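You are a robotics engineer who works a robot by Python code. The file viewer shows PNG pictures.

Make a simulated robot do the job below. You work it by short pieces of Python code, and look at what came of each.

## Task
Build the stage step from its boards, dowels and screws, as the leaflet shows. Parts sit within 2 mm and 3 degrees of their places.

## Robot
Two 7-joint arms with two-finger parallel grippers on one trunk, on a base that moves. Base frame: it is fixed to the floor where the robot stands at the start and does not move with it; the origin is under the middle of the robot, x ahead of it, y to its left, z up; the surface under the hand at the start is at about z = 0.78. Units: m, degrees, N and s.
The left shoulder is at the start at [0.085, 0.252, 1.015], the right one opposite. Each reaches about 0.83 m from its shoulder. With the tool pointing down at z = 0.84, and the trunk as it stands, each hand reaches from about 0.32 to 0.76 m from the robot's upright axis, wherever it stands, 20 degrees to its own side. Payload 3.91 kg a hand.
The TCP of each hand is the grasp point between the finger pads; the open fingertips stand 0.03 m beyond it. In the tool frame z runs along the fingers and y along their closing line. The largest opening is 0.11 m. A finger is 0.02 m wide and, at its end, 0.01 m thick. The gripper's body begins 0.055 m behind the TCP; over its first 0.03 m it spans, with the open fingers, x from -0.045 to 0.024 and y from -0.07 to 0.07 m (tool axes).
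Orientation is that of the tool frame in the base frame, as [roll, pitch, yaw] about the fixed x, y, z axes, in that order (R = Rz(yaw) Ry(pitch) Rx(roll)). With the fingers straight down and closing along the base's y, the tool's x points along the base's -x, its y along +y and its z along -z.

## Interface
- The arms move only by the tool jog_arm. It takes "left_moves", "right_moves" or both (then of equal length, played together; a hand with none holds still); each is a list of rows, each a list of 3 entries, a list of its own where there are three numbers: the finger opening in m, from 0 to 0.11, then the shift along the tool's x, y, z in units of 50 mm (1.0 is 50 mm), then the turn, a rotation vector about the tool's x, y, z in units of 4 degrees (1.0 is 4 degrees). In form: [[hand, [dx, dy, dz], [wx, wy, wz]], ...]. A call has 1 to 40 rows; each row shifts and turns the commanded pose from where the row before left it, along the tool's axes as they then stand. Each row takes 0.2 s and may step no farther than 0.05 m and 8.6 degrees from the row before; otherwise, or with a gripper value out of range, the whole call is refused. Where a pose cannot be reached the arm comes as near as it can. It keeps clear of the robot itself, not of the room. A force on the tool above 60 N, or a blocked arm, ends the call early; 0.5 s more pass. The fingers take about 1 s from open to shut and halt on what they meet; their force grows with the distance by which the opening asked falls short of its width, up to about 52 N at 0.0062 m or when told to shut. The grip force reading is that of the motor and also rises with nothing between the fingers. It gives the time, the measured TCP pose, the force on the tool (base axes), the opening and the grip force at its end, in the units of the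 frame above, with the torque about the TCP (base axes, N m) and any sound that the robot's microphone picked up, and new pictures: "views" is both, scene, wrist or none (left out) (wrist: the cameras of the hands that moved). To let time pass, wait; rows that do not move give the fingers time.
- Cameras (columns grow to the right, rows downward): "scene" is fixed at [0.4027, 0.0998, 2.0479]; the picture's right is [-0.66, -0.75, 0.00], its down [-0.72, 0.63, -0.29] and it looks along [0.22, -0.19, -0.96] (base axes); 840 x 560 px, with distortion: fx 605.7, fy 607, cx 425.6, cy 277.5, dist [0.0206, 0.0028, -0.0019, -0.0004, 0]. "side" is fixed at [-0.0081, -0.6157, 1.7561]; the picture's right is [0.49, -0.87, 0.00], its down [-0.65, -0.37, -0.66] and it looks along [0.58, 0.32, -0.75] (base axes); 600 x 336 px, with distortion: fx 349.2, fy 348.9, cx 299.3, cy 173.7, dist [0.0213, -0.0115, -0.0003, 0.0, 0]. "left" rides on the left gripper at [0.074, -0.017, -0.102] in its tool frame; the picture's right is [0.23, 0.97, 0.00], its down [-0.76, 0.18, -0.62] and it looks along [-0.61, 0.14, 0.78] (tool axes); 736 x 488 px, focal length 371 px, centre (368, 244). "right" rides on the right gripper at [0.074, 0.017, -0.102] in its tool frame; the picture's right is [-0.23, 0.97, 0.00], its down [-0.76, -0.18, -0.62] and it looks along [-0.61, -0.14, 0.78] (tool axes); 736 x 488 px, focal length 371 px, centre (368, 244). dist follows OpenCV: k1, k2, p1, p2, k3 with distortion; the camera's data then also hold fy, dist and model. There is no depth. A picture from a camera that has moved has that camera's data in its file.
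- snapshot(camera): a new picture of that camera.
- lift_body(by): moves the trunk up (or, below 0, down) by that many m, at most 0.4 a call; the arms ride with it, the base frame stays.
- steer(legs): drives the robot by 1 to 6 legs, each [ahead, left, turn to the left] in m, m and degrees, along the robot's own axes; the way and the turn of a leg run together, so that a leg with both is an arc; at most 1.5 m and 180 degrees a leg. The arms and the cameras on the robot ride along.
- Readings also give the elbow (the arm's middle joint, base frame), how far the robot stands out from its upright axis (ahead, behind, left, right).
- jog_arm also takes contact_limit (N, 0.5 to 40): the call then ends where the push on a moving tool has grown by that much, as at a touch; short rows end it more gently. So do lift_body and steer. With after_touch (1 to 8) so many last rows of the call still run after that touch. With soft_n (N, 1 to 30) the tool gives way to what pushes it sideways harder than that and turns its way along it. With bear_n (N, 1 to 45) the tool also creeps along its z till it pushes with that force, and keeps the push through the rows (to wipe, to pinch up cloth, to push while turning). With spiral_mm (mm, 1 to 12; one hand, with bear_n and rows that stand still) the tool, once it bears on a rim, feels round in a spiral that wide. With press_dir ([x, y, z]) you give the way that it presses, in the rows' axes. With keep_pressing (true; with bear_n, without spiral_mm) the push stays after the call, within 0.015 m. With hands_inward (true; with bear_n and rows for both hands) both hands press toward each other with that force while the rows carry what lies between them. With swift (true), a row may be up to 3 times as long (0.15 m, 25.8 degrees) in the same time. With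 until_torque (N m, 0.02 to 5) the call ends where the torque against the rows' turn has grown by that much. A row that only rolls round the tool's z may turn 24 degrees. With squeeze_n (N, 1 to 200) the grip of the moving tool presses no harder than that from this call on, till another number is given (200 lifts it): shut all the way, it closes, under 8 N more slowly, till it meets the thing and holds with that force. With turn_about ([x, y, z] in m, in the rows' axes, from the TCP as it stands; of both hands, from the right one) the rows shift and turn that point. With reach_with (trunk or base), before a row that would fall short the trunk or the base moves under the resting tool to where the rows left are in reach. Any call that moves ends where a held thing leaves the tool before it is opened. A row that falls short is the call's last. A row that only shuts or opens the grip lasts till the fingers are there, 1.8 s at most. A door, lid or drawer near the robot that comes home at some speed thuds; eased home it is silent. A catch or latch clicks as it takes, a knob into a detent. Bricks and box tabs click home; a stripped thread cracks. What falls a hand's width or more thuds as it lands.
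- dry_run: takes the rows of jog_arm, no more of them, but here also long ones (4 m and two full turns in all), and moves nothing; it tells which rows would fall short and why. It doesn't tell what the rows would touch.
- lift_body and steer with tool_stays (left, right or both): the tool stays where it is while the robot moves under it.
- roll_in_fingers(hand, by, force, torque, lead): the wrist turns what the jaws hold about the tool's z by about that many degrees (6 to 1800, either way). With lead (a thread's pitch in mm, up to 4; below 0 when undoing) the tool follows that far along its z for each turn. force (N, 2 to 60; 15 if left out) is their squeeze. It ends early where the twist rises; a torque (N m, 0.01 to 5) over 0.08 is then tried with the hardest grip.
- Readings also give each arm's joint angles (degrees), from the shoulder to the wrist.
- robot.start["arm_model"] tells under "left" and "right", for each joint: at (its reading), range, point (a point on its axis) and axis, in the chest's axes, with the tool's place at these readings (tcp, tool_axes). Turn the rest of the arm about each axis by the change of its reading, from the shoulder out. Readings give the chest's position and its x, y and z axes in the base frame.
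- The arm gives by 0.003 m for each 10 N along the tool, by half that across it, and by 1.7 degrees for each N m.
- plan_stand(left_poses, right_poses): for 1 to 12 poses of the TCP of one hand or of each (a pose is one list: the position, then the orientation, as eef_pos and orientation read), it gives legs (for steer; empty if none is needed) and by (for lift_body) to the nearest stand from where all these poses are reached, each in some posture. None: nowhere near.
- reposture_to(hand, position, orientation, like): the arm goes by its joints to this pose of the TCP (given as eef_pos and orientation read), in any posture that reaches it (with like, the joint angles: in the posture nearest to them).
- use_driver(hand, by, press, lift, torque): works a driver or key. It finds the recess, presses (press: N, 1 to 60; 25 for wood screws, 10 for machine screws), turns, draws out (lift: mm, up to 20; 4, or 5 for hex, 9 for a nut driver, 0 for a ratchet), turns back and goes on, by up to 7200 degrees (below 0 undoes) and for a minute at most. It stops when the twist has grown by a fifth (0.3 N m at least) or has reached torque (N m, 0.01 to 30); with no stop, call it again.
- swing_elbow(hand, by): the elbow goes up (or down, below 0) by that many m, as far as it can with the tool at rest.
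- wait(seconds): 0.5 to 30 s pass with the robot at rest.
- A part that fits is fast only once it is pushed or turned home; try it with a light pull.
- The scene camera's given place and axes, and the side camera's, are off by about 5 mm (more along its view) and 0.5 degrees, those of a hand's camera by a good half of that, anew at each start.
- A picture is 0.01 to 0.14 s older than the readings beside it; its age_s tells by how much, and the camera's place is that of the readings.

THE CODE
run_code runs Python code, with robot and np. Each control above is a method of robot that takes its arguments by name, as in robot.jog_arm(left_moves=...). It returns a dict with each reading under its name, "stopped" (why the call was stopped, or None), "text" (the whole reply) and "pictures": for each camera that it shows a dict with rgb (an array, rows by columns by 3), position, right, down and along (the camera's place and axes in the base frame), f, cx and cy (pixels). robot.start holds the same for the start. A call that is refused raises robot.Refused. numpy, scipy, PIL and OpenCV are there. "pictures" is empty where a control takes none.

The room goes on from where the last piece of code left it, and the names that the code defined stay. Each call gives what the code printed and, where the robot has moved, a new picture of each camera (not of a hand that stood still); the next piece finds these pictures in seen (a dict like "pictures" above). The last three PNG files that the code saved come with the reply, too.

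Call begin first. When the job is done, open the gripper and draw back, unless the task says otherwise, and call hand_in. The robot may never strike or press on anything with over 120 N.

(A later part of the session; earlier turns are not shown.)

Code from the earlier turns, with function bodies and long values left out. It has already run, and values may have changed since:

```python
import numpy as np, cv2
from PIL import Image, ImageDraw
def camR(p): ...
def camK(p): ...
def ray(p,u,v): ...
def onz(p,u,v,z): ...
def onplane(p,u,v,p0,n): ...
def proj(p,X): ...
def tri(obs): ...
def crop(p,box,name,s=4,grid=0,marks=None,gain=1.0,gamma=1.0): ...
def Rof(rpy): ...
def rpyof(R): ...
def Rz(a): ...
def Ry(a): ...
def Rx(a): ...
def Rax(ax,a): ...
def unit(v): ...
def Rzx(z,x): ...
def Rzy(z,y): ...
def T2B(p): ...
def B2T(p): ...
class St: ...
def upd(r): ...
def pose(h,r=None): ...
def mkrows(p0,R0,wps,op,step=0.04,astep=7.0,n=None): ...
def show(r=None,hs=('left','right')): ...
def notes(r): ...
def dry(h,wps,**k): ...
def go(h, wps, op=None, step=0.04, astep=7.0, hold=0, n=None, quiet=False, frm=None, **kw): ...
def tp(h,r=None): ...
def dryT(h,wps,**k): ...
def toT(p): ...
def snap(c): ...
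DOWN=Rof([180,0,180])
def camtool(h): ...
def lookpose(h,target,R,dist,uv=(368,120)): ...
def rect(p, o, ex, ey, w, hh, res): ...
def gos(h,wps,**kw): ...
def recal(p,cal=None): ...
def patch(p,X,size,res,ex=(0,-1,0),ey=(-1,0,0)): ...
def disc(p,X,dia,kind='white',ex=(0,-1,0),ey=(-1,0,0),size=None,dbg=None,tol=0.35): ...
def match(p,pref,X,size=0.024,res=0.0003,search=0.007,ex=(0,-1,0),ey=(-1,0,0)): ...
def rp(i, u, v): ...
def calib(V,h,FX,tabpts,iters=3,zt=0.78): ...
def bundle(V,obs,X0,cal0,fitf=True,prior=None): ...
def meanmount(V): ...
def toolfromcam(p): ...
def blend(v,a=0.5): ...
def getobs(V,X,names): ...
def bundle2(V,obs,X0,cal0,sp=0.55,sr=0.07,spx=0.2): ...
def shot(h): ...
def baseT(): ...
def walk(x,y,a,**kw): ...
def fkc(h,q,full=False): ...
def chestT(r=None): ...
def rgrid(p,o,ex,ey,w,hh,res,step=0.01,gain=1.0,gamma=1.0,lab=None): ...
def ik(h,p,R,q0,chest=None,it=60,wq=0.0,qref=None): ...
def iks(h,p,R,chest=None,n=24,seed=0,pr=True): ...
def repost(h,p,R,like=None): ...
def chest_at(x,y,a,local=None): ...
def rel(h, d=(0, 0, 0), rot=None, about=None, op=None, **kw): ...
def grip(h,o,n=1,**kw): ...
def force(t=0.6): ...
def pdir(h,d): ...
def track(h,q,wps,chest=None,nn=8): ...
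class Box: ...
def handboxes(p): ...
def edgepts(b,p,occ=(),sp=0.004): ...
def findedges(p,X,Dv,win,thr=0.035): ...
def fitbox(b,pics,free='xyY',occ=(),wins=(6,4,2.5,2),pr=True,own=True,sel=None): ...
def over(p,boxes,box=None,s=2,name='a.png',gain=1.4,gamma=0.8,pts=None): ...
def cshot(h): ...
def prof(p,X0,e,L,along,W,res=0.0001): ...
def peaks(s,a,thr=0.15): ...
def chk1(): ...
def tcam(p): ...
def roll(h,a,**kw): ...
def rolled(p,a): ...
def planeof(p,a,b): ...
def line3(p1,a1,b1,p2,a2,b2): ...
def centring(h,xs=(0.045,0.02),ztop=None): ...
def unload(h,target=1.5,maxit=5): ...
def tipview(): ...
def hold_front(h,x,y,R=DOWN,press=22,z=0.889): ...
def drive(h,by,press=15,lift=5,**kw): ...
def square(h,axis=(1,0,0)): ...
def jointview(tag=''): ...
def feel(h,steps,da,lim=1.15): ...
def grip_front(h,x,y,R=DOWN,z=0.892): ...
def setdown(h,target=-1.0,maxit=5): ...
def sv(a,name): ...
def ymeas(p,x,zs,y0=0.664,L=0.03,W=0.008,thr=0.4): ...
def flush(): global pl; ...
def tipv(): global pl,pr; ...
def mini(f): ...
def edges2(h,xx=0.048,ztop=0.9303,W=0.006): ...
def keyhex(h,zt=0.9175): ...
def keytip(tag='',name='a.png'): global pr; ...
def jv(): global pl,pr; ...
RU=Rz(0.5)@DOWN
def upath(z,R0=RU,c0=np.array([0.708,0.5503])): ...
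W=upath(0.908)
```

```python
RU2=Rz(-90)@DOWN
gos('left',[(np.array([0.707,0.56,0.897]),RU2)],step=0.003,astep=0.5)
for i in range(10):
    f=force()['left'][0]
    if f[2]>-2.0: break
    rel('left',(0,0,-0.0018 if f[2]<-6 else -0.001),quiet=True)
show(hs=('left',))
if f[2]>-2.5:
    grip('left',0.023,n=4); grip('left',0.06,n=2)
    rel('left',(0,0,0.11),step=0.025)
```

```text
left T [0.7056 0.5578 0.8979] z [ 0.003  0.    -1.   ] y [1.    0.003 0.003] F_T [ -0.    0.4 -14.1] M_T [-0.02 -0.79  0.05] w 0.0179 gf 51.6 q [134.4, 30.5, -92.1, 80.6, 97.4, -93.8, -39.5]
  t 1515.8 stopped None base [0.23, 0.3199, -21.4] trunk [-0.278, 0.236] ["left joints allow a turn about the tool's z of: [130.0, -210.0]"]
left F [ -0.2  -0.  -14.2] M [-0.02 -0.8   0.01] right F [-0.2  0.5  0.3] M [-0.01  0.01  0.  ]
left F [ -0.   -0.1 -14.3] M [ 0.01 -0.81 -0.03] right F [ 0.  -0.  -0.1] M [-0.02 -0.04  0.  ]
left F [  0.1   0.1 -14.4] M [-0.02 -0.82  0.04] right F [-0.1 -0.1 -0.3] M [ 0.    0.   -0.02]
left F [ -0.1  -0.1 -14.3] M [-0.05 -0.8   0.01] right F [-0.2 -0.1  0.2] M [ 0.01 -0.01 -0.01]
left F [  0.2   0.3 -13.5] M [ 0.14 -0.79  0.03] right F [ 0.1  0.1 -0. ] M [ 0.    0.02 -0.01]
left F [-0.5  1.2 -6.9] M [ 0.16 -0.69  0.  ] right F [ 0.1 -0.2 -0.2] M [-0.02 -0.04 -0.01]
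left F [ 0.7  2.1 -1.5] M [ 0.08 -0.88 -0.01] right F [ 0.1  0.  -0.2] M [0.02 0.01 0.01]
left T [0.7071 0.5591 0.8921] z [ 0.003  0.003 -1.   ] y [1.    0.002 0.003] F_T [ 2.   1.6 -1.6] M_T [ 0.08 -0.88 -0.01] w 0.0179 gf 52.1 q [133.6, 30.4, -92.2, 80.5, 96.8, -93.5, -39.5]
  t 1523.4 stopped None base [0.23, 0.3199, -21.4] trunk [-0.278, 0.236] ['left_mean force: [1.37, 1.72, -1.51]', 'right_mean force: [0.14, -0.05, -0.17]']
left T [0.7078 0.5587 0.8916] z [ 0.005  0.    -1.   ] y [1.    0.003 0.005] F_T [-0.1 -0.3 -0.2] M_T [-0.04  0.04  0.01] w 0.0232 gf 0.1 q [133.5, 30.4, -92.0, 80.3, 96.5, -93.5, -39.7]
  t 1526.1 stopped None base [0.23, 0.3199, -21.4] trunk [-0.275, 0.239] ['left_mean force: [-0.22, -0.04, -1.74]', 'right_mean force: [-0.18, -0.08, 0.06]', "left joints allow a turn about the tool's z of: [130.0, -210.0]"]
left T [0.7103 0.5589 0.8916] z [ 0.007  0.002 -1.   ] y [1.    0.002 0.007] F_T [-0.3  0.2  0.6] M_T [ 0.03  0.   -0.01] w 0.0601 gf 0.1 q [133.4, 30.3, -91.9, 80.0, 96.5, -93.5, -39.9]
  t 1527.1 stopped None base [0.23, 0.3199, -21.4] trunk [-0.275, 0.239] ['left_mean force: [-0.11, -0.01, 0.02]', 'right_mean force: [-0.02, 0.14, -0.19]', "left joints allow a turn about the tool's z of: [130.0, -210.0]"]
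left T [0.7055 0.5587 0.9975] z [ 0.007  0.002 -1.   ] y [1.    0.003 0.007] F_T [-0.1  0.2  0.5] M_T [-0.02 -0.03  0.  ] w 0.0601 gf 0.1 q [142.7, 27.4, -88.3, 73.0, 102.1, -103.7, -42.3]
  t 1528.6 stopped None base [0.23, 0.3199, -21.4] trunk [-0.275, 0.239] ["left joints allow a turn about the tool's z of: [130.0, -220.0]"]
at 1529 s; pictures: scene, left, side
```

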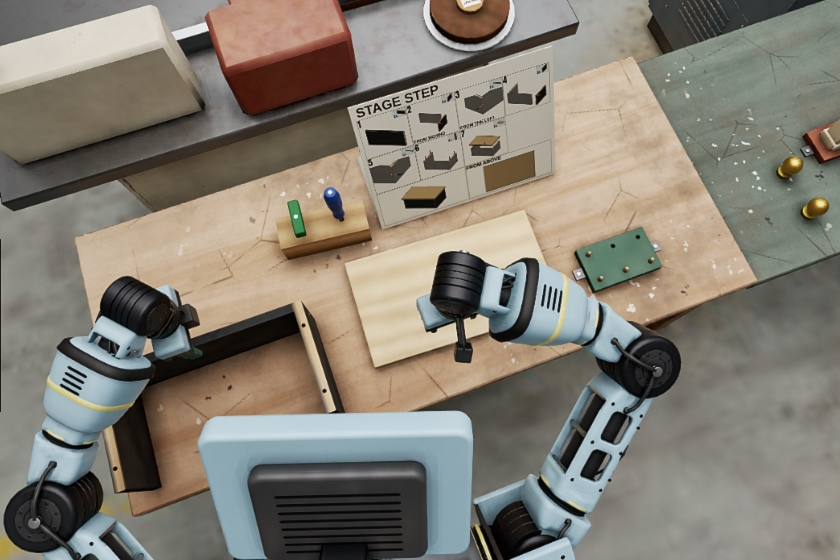

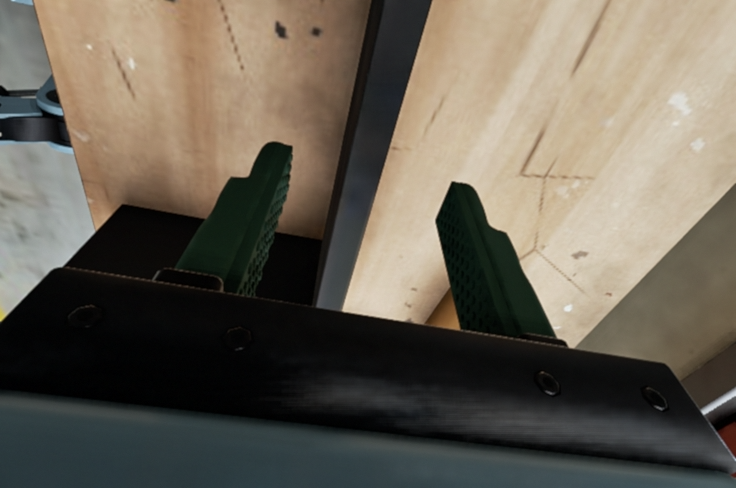

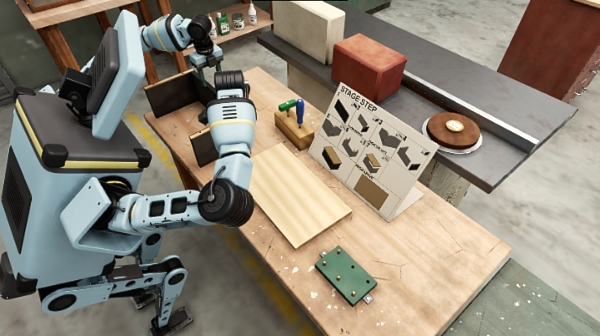

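```python
gos('left',[(np.array([0.66,0.62,1.04]),Rz(-45)@DOWN),(np.array([0.58,0.745,1.03]),DOWN)],op=0.11)
gos('right',[(np.array([0.58,0.365,1.03]),DOWN)],op=0.11)
pl=cshot('left'); pr=cshot('right')
ZS=0.9303
HO={}
for nm,p,X in(('LB',pl,(0.536,0.750)),('LF',pl,(0.666,0.750)),('RB',pr,(0.536,0.368)),('RF',pr,(0.666,0.368))):
    o=disc(p,np.array([*X,ZS]),0.008,'dark',size=0.03); print(nm,o); HO[nm]=o[2] if o else np.array([*X,ZS])
sv(crop(pl,(100,0,636,350),None,2,grid=20),'a.png');sv(crop(pr,(100,0,636,350),None,2,grid=20),'b.png')
b=baseT()
gos('right',[(np.array([b[0]+0.46,b[1]-0.24,1.04]),DOWN)],op=0.03)
gos('left',[(np.array([b[0]+0.46,b[1]+0.24,1.04]),DOWN)],op=0.03)
```

```text
left T [0.582  0.7465 1.0316] z [ 0.002 -0.005 -1.   ] y [ 0.003  1.    -0.005] F_T [-0.2 -0.4  0.2] M_T [ 0.02  0.02 -0.03] w 0.1102 gf 0.0 q [153.8, 61.8, -91.5, 99.8, 108.4, -110.7, 41.3]
  t 1531.9 stopped None base [0.23, 0.3199, -21.4] trunk [-0.275, 0.239] ["left joints allow a turn about the tool's z of: [210.0, -130.0]"]
right T [0.5807 0.364  1.0316] z [-0.     0.002 -1.   ] y [0.    1.    0.002] F_T [ 0.5  0.5 -1. ] M_T [0.01 0.01 0.01] w 0.11 gf 0.2 q [152.4, 14.0, -89.6, 88.0, 116.6, -97.6, 75.8]
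  t 1533.9 stopped None base [0.23, 0.3198, -21.4] trunk [-0.275, 0.239] ["right joints allow a turn about the tool's z of: [100.0, -250.0]"]
LB (array([403.8352,  26.9671]), np.float64(0.007467926703086453), array([0.5359, 0.7507, 0.9303]))
LF (array([349.5596, 240.8836]), np.float64(0.007112477416469012), array([0.6667, 0.7511, 0.9303]))
RB (array([362.3476,  44.4027]), np.float64(0.007695777548192583), array([0.538 , 0.3687, 0.9303]))
RF (array([406.0695, 244.3513]), np.float64(0.0072419090123709276), array([0.6697, 0.369 , 0.9303]))
right T [0.5574 0.1436 1.0406] z [ 0.003 -0.003 -1.   ] y [ 0.     1.    -0.003] F_T [-0.2 -0.2  0. ] M_T [-0.02  0.02  0.02] w 0.0299 gf 0.1 q [154.3, 48.5, -88.4, 106.8, 115.8, -106.3, 62.1]
  t 1535.6 stopped None base [0.23, 0.3199, -21.4] trunk [-0.275, 0.239] ["right joints allow a turn about the tool's z of: [110.0, -230.0]"]
left T [0.5605 0.6191 1.0378] z [-0.002  0.007 -1.   ] y [-0.005  1.     0.007] F_T [ 0.3 -0.1  0.6] M_T [-0.    0.01 -0.02] w 0.0303 gf 0.1 q [155.0, 48.9, -90.7, 107.1, 116.0, -105.2, 62.0]
  t 1536.9 stopped None base [0.23, 0.3199, -21.4] trunk [-0.275, 0.239] ["left joints allow a turn about the tool's z of: [230.0, -110.0]"]
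at 1537 s; pictures: scene, right, left, side, a.png, b.png
```

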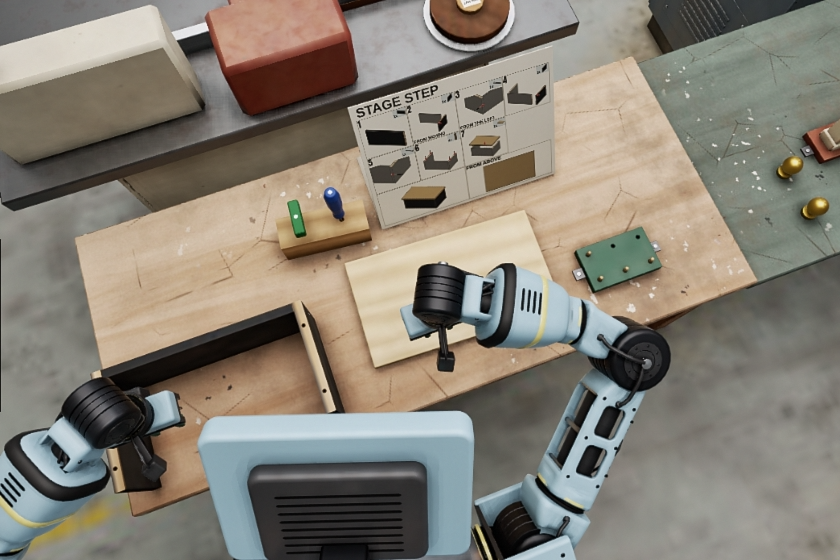

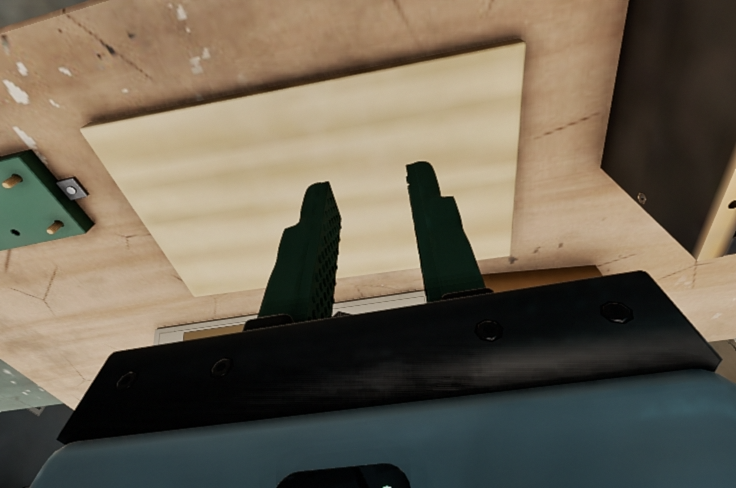

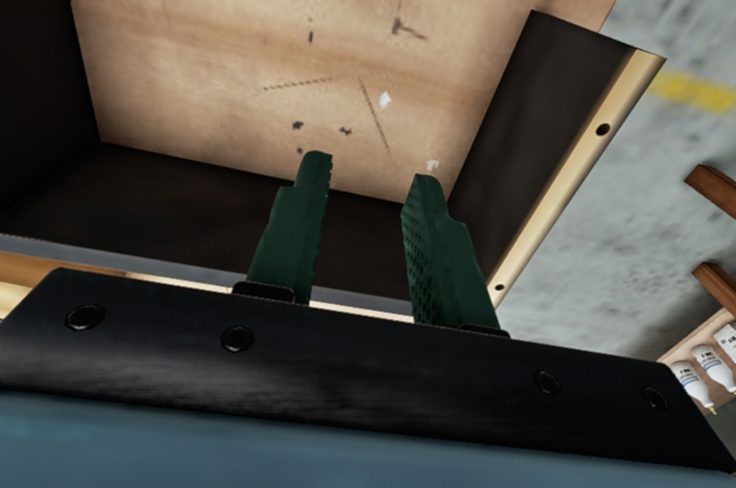

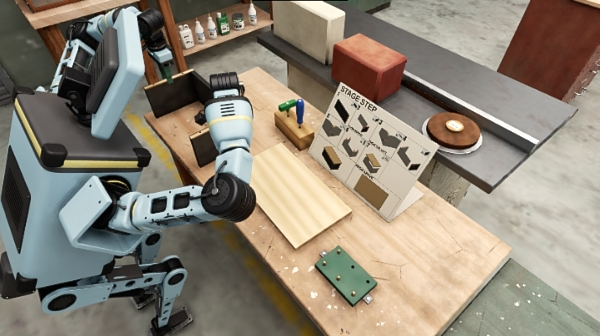

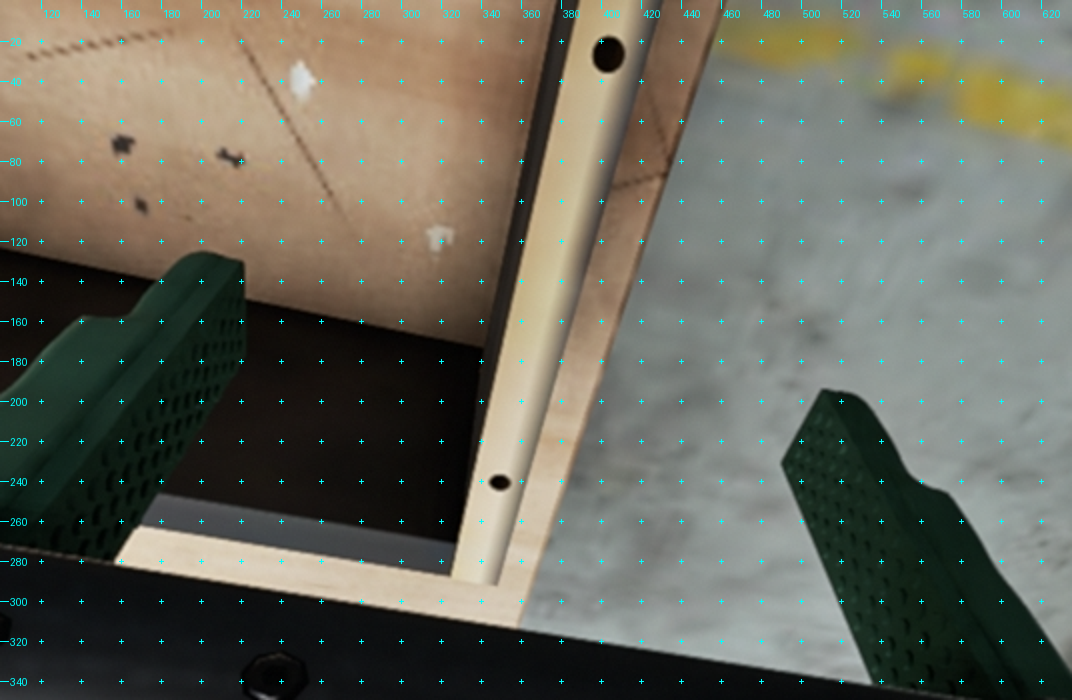

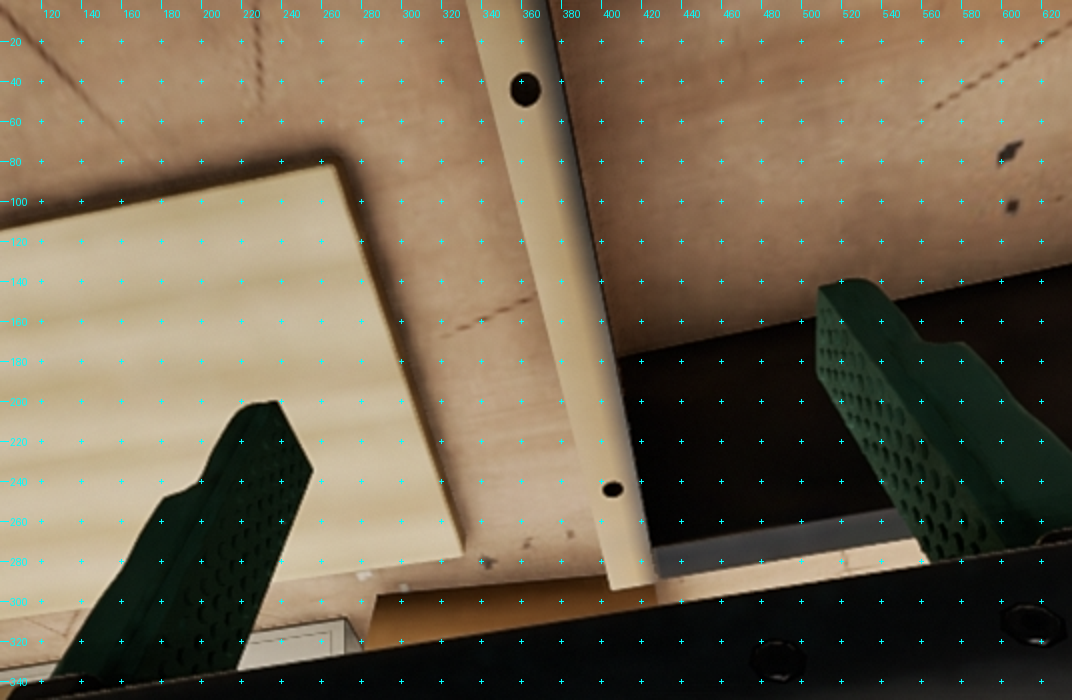

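```python
walk(0.09,-0.30,0)
D=[np.array(a) for a in([0.579,-0.243,0.817],[0.639,-0.243,0.817],[0.579,-0.303,0.817],[0.579,-0.363,0.817])]
gos('left',[(np.array([0.53,-0.26,0.90]),Ry(-25)@DOWN)],op=0.11)
pa=cshot('left')
gos('left',[(np.array([0.60,-0.25,0.90]),DOWN)],op=0.11)
pb=cshot('left')
sv(crop(pa,(150,30,550,300),None,3.5,grid=20,marks=proj(pa,D)),'a.png');sv(crop(pb,(150,0,550,270),None,3.5,grid=20,marks=proj(pb,D)),'b.png')
```

```text
base [ 0.0956 -0.2972 -0.1   ] None []
left T [ 0.5294 -0.2587  0.9003] z [ 0.418  0.003 -0.909] y [-0.001  1.     0.003] F_T [-0.  -0.2  1. ] M_T [-0.02 -0.02  0.  ] w 0.1099 gf 0.0 q [146.7, 20.3, -99.4, 125.3, 81.9, -83.3, 105.7]
  t 1545.3 stopped None base [-0.0173, -0.3118, -21.1] trunk [-0.276, 0.238] ["left joints allow a turn about the tool's z of: [280.0, -70.0]"]
left T [ 0.5986 -0.2518  0.9   ] z [-0.    -0.005 -1.   ] y [ 0.009  1.    -0.005] F_T [-0.7  0.1  0.1] M_T [ 0.02 -0.   -0.01] w 0.1099 gf 0.1 q [139.2, 20.2, -95.5, 96.6, 103.2, -87.6, 75.0]
  t 1546.5 stopped None base [-0.0173, -0.3119, -21.1] trunk [-0.276, 0.238] ["left joints allow a turn about the tool's z of: [240.0, -100.0]"]
at 1546 s; pictures: scene, right, left, side, a.png, b.png
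```

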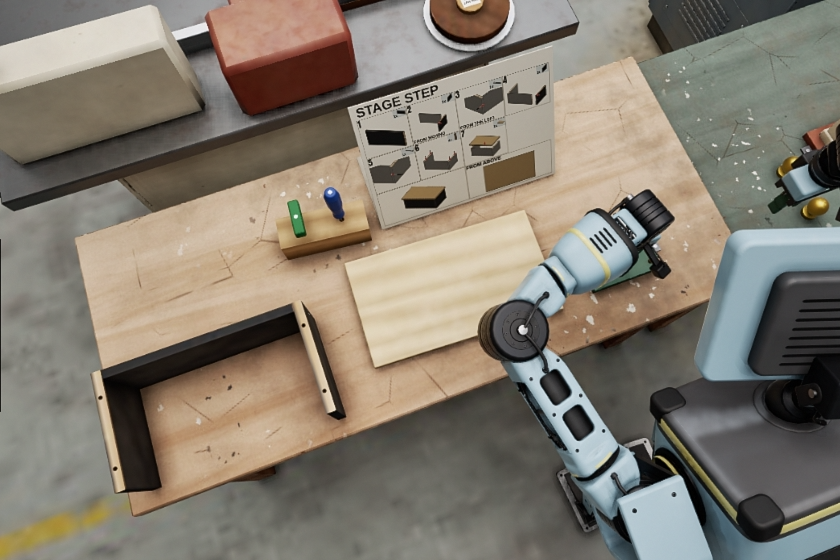

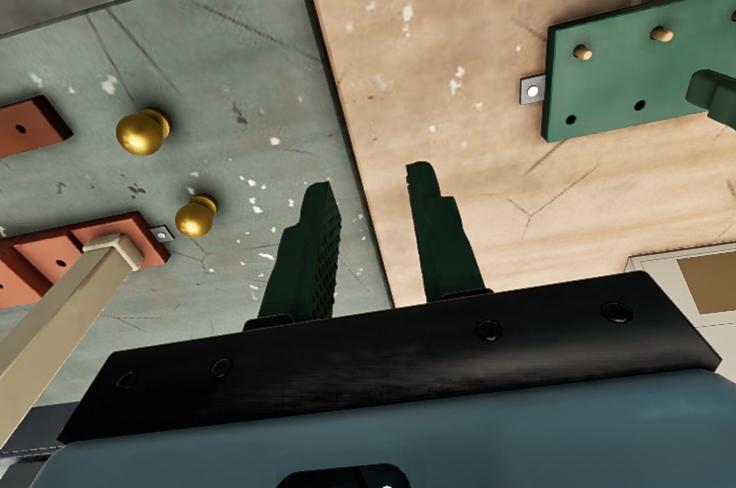

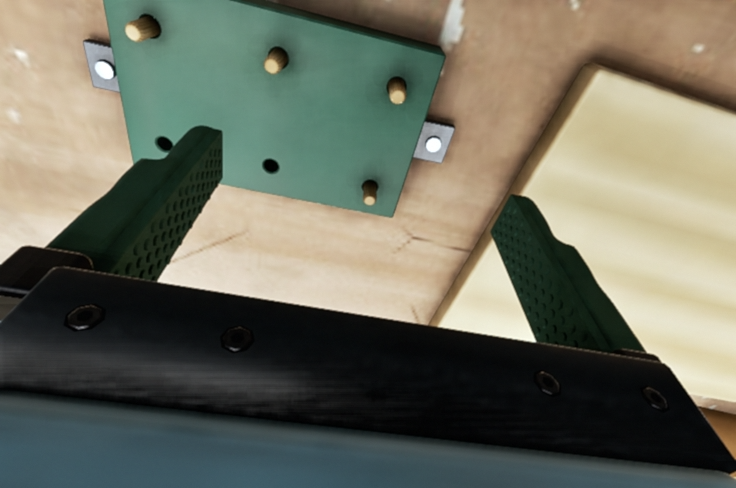

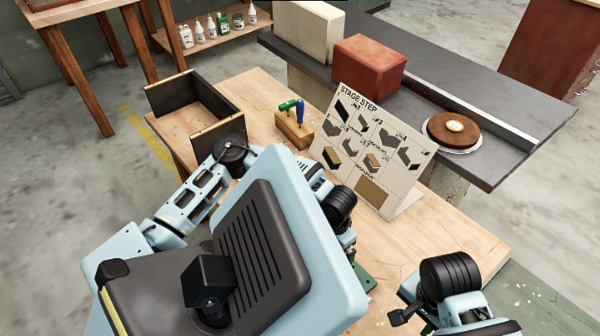

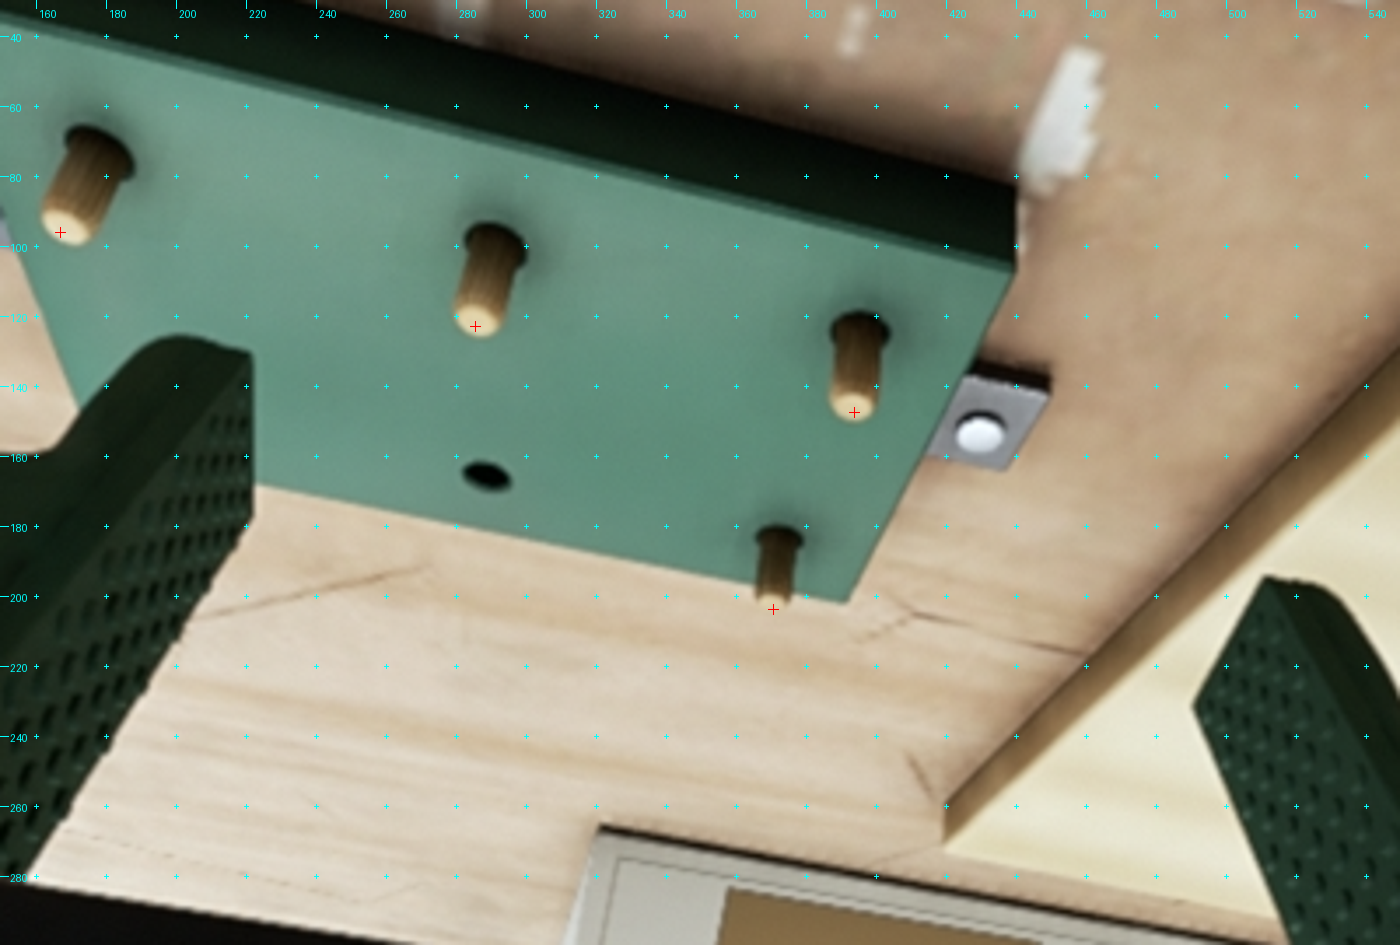

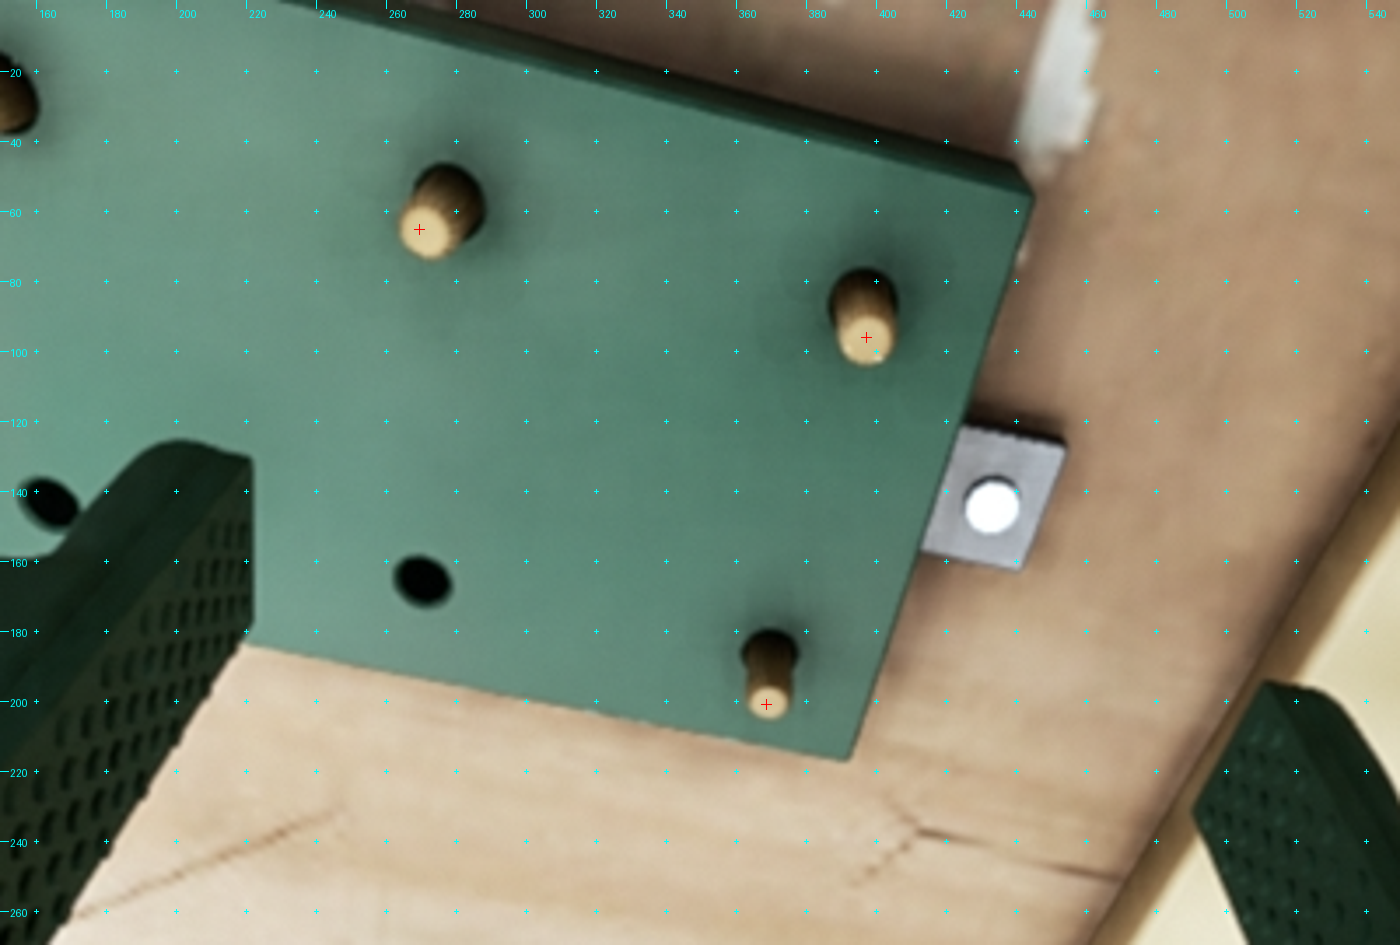

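```python
print(tri([(pa,392.8,145.7),(pb,396.8,96.8)]),tri([(pa,285.8,121.5),(pb,270.8,66)]),tri([(pa,288.5,165.6),(pb,270.4,165.4)]))
ZD=0.8160
def dowtop(h,X,zt=None,dbg=None):
    zt=zt or ZD
    p=cshot(h); o=disc(p,np.array([X[0],X[1],zt]),0.0068,'white',size=0.022,dbg=dbg); t=tcam(p)
    if o is None: print('not found'); return p,None,None
    e=(o[2]-p['tool'][0])@p['tool'][1]; print(h,'dowel top',o[2],'d %.4f'%o[1],'tool',e); return p,o[2],e
gos('left',[(np.array([0.579,-0.243,0.87]),DOWN)],op=0.03,step=0.02)
gos('left',[(np.array([0.579,-0.243,ZD+0.036]),DOWN)],op=0.03,step=0.01)
dbg=[]; p,X,e=dowtop('left',D[0],dbg=dbg); sv(np.array(Image.fromarray(dbg[0]).resize((500,500))),'b.png')
sv(crop(p,(280,100,460,260),None,5,grid=10,gain=1.1,gamma=0.8),'a.png')
```

```text
(array([ 0.5799, -0.2431,  0.8152]), [0.00033733139065598517, 0.00033733139065595513]) (array([ 0.5797, -0.3028,  0.8154]), [0.00018426444462327834, 0.0001842644446231456]) (array([ 0.6395, -0.303 ,  0.7991]), [0.00040809553126114166, 0.00040809553126124667])
left T [ 0.5795 -0.2431  0.8711] z [ 0.003  0.002 -1.   ] y [-0.002  1.     0.002] F_T [ 0.3 -0.7 -0.1] M_T [ 0.01 -0.01  0.01] w 0.03 gf 0.0 q [139.2, 22.1, -99.4, 102.7, 102.0, -83.4, 78.8]
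  t 1547.4 stopped None base [-0.0174, -0.3119, -21.1] trunk [-0.276, 0.238] ["left joints allow a turn about the tool's z of: [250.0, -110.0]"]
left T [ 0.5801 -0.2439  0.8512] z [ 0.002  0.002 -1.   ] y [-0.003  1.     0.002] F_T [-0.1 -0.6 -0.4] M_T [-0.01 -0.   -0.02] w 0.03 gf 0.0 q [137.3, 21.9, -100.4, 103.0, 99.8, -82.0, 79.4]
  t 1548.1 stopped None base [-0.0173, -0.3119, -21.1] trunk [-0.276, 0.238] ["left joints allow a turn about the tool's z of: [250.0, -90.0]"]
left dowel top [ 0.5795 -0.2436  0.816 ] d 0.0054 tool [0.0004 0.0007 0.0346]
at 1548 s; pictures: scene, left, side, b.png, a.png
```

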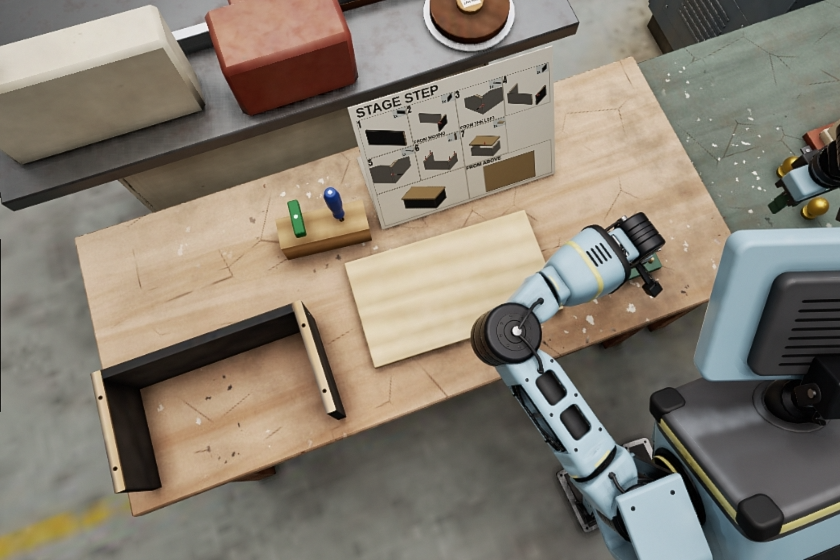

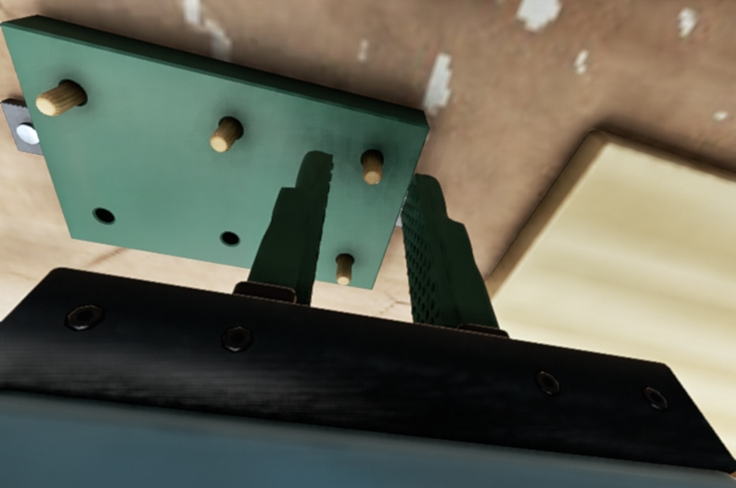

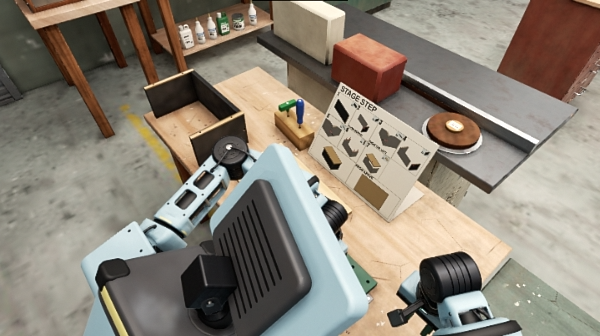

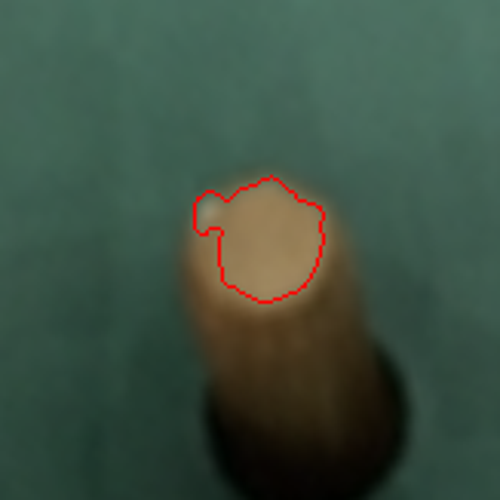

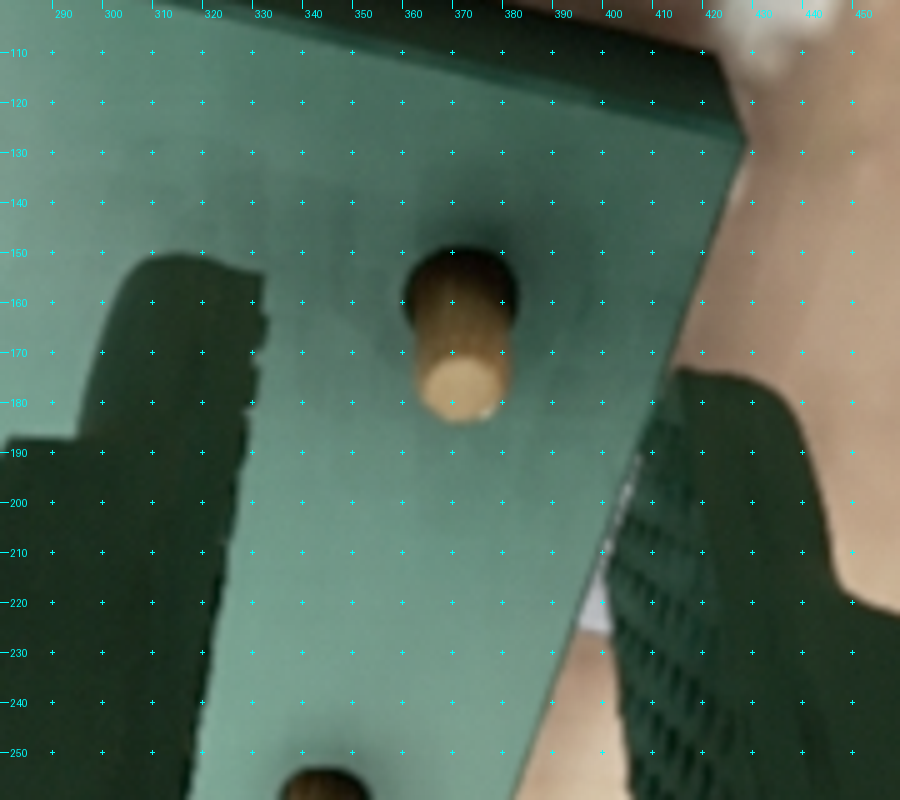

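```python
ZD=0.8153
def dowtop(h,X,zt=None,dbg=None):
    zt=zt or ZD
    p=cshot(h); o=disc(p,np.array([X[0],X[1],zt]),0.0066,'wood',size=0.022,dbg=dbg); t=tcam(p)
    if o is None: print('not found'); return p,None,None
    e=(o[2]-p['tool'][0])@p['tool'][1]; print(h,'dowel top',o[2],'d %.4f'%o[1],'tool',e); return p,o[2],e
p,X,e=dowtop('left',D[0])
rel('left',(0,0,-(e[2]-0.020)),step=0.005,contact_limit=3)
dbg=[]; p,X,e=dowtop('left',D[0],dbg=dbg); sv(np.array(Image.fromarray(dbg[0]).resize((500,500))),'b.png')
sv(crop(p,(280,100,460,260),None,5,grid=10,gain=1.1,gamma=0.8),'a.png')
if abs(e[0])<0.002 and abs(e[1])<0.0012:
    grip('left',0.012,n=3); grip('left',0.0,n=2,squeeze_n=40); force()
    p,X,e=dowtop('left',D[0])
    r=rel('left',(0,0,0.03),step=0.005); force()
    rel('left',(0,0,0.04),step=0.02)
    p=cshot('left'); t=tcam(p)
    sv(crop(p,(320,110,430,230),None,8,grid=10,gain=1.3,gamma=0.8,marks=proj(t,[[0,0,0.02],[0,0,0.05]])),'c.png')
```

```text
left dowel top [ 0.5795 -0.2434  0.8153] d 0.0061 tool [0.0005 0.0009 0.0353]
left T [ 0.5815 -0.2429  0.8356] z [ 0.002  0.002 -1.   ] y [-0.002  1.     0.002] F_T [0.7 0.1 0.1] M_T [-0.01  0.01  0.04] w 0.03 gf 0.1 q [135.8, 21.8, -101.2, 103.1, 98.2, -80.9, 79.7]
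  t 1549.2 stopped None base [-0.0173, -0.3119, -21.1] trunk [-0.276, 0.238] ["left joints allow a turn about the tool's z of: [250.0, -90.0]"]
left dowel top [ 0.58   -0.2428  0.8153] d 0.0058 tool [0.0005 0.0004 0.0199]
left T [ 0.5815 -0.2429  0.8356] z [ 0.002  0.002 -1.   ] y [-0.002  1.     0.002] F_T [-0.  -0.8 -0.1] M_T [-0.01  0.01 -0.01] w 0.012 gf 0.1 q [135.8, 21.8, -101.2, 103.1, 98.2, -80.9, 79.7]
  t 1550.2 stopped None base [-0.0173, -0.3119, -21.1] trunk [-0.276, 0.238] ['left_mean force: [-0.02, 0.04, 0.1]', 'right_mean force: [0.16, 0.15, -0.12]', "left joints allow a turn about the tool's z of: [250.0, -90.0]"]
left T [ 0.5814 -0.2427  0.8356] z [ 0.002  0.002 -1.   ] y [-0.002  1.     0.002] F_T [ 0.5  1.2 -0.7] M_T [ 0.01 -0.01  0.04] w 0.0059 gf 43.5 q [135.8, 21.8, -101.2, 103.1, 98.2, -81.0, 79.7]
  t 1551.2 stopped None base [-0.0173, -0.3119, -21.1] trunk [-0.276, 0.238] ['left_mean force: [0.06, 0.39, 0.02]', 'right_mean force: [-0.26, -0.13, -0.02]', "left joints allow a turn about the tool's z of: [250.0, -90.0]"]
left F [ 0.1  0.4 -0. ] M [ 0.01  0.03 -0.02] right F [ 0.2 -0.1  0. ] M [-0.01  0.02  0.01]
left dowel top [ 0.5859 -0.2421  0.8153] d 0.0061 tool [-0.0054  0.0009  0.02  ]
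left T [ 0.581  -0.2415  0.8655] z [ 0.002  0.002 -1.   ] y [-0.002  1.     0.002] F_T [0.2 0.8 0.1] M_T [-0.03 -0.01  0.03] w 0.0059 gf 43.7 q [137.9, 22.2, -98.8, 102.6, 100.8, -83.8, 79.0]
  t 1553.3 stopped None base [-0.0173, -0.3119, -21.1] trunk [-0.276, 0.238] ["left joints allow a turn about the tool's z of: [250.0, -110.0]"]
left F [ 0.  -0.1  0.1] M [0.   0.02 0.02] right F [-0.1 -0.   0.2] M [-0.01  0.04 -0.01]
left T [ 0.5799 -0.2428  0.9057] z [ 0.003  0.002 -1.   ] y [-0.003  1.     0.002] F_T [ 0.3  0.7 -0.7] M_T [-0.03  0.01  0.  ] w 0.0059 gf 44.4 q [140.9, 22.1, -95.6, 101.1, 104.5, -87.8, 78.1]
  t 1554.8 stopped None base [-0.0173, -0.3119, -21.1] trunk [-0.276, 0.238] ["left joints allow a turn about the tool's z of: [250.0, -110.0]"]
at 1555 s; pictures: scene, left, side, b.png, a.png, c.png
```

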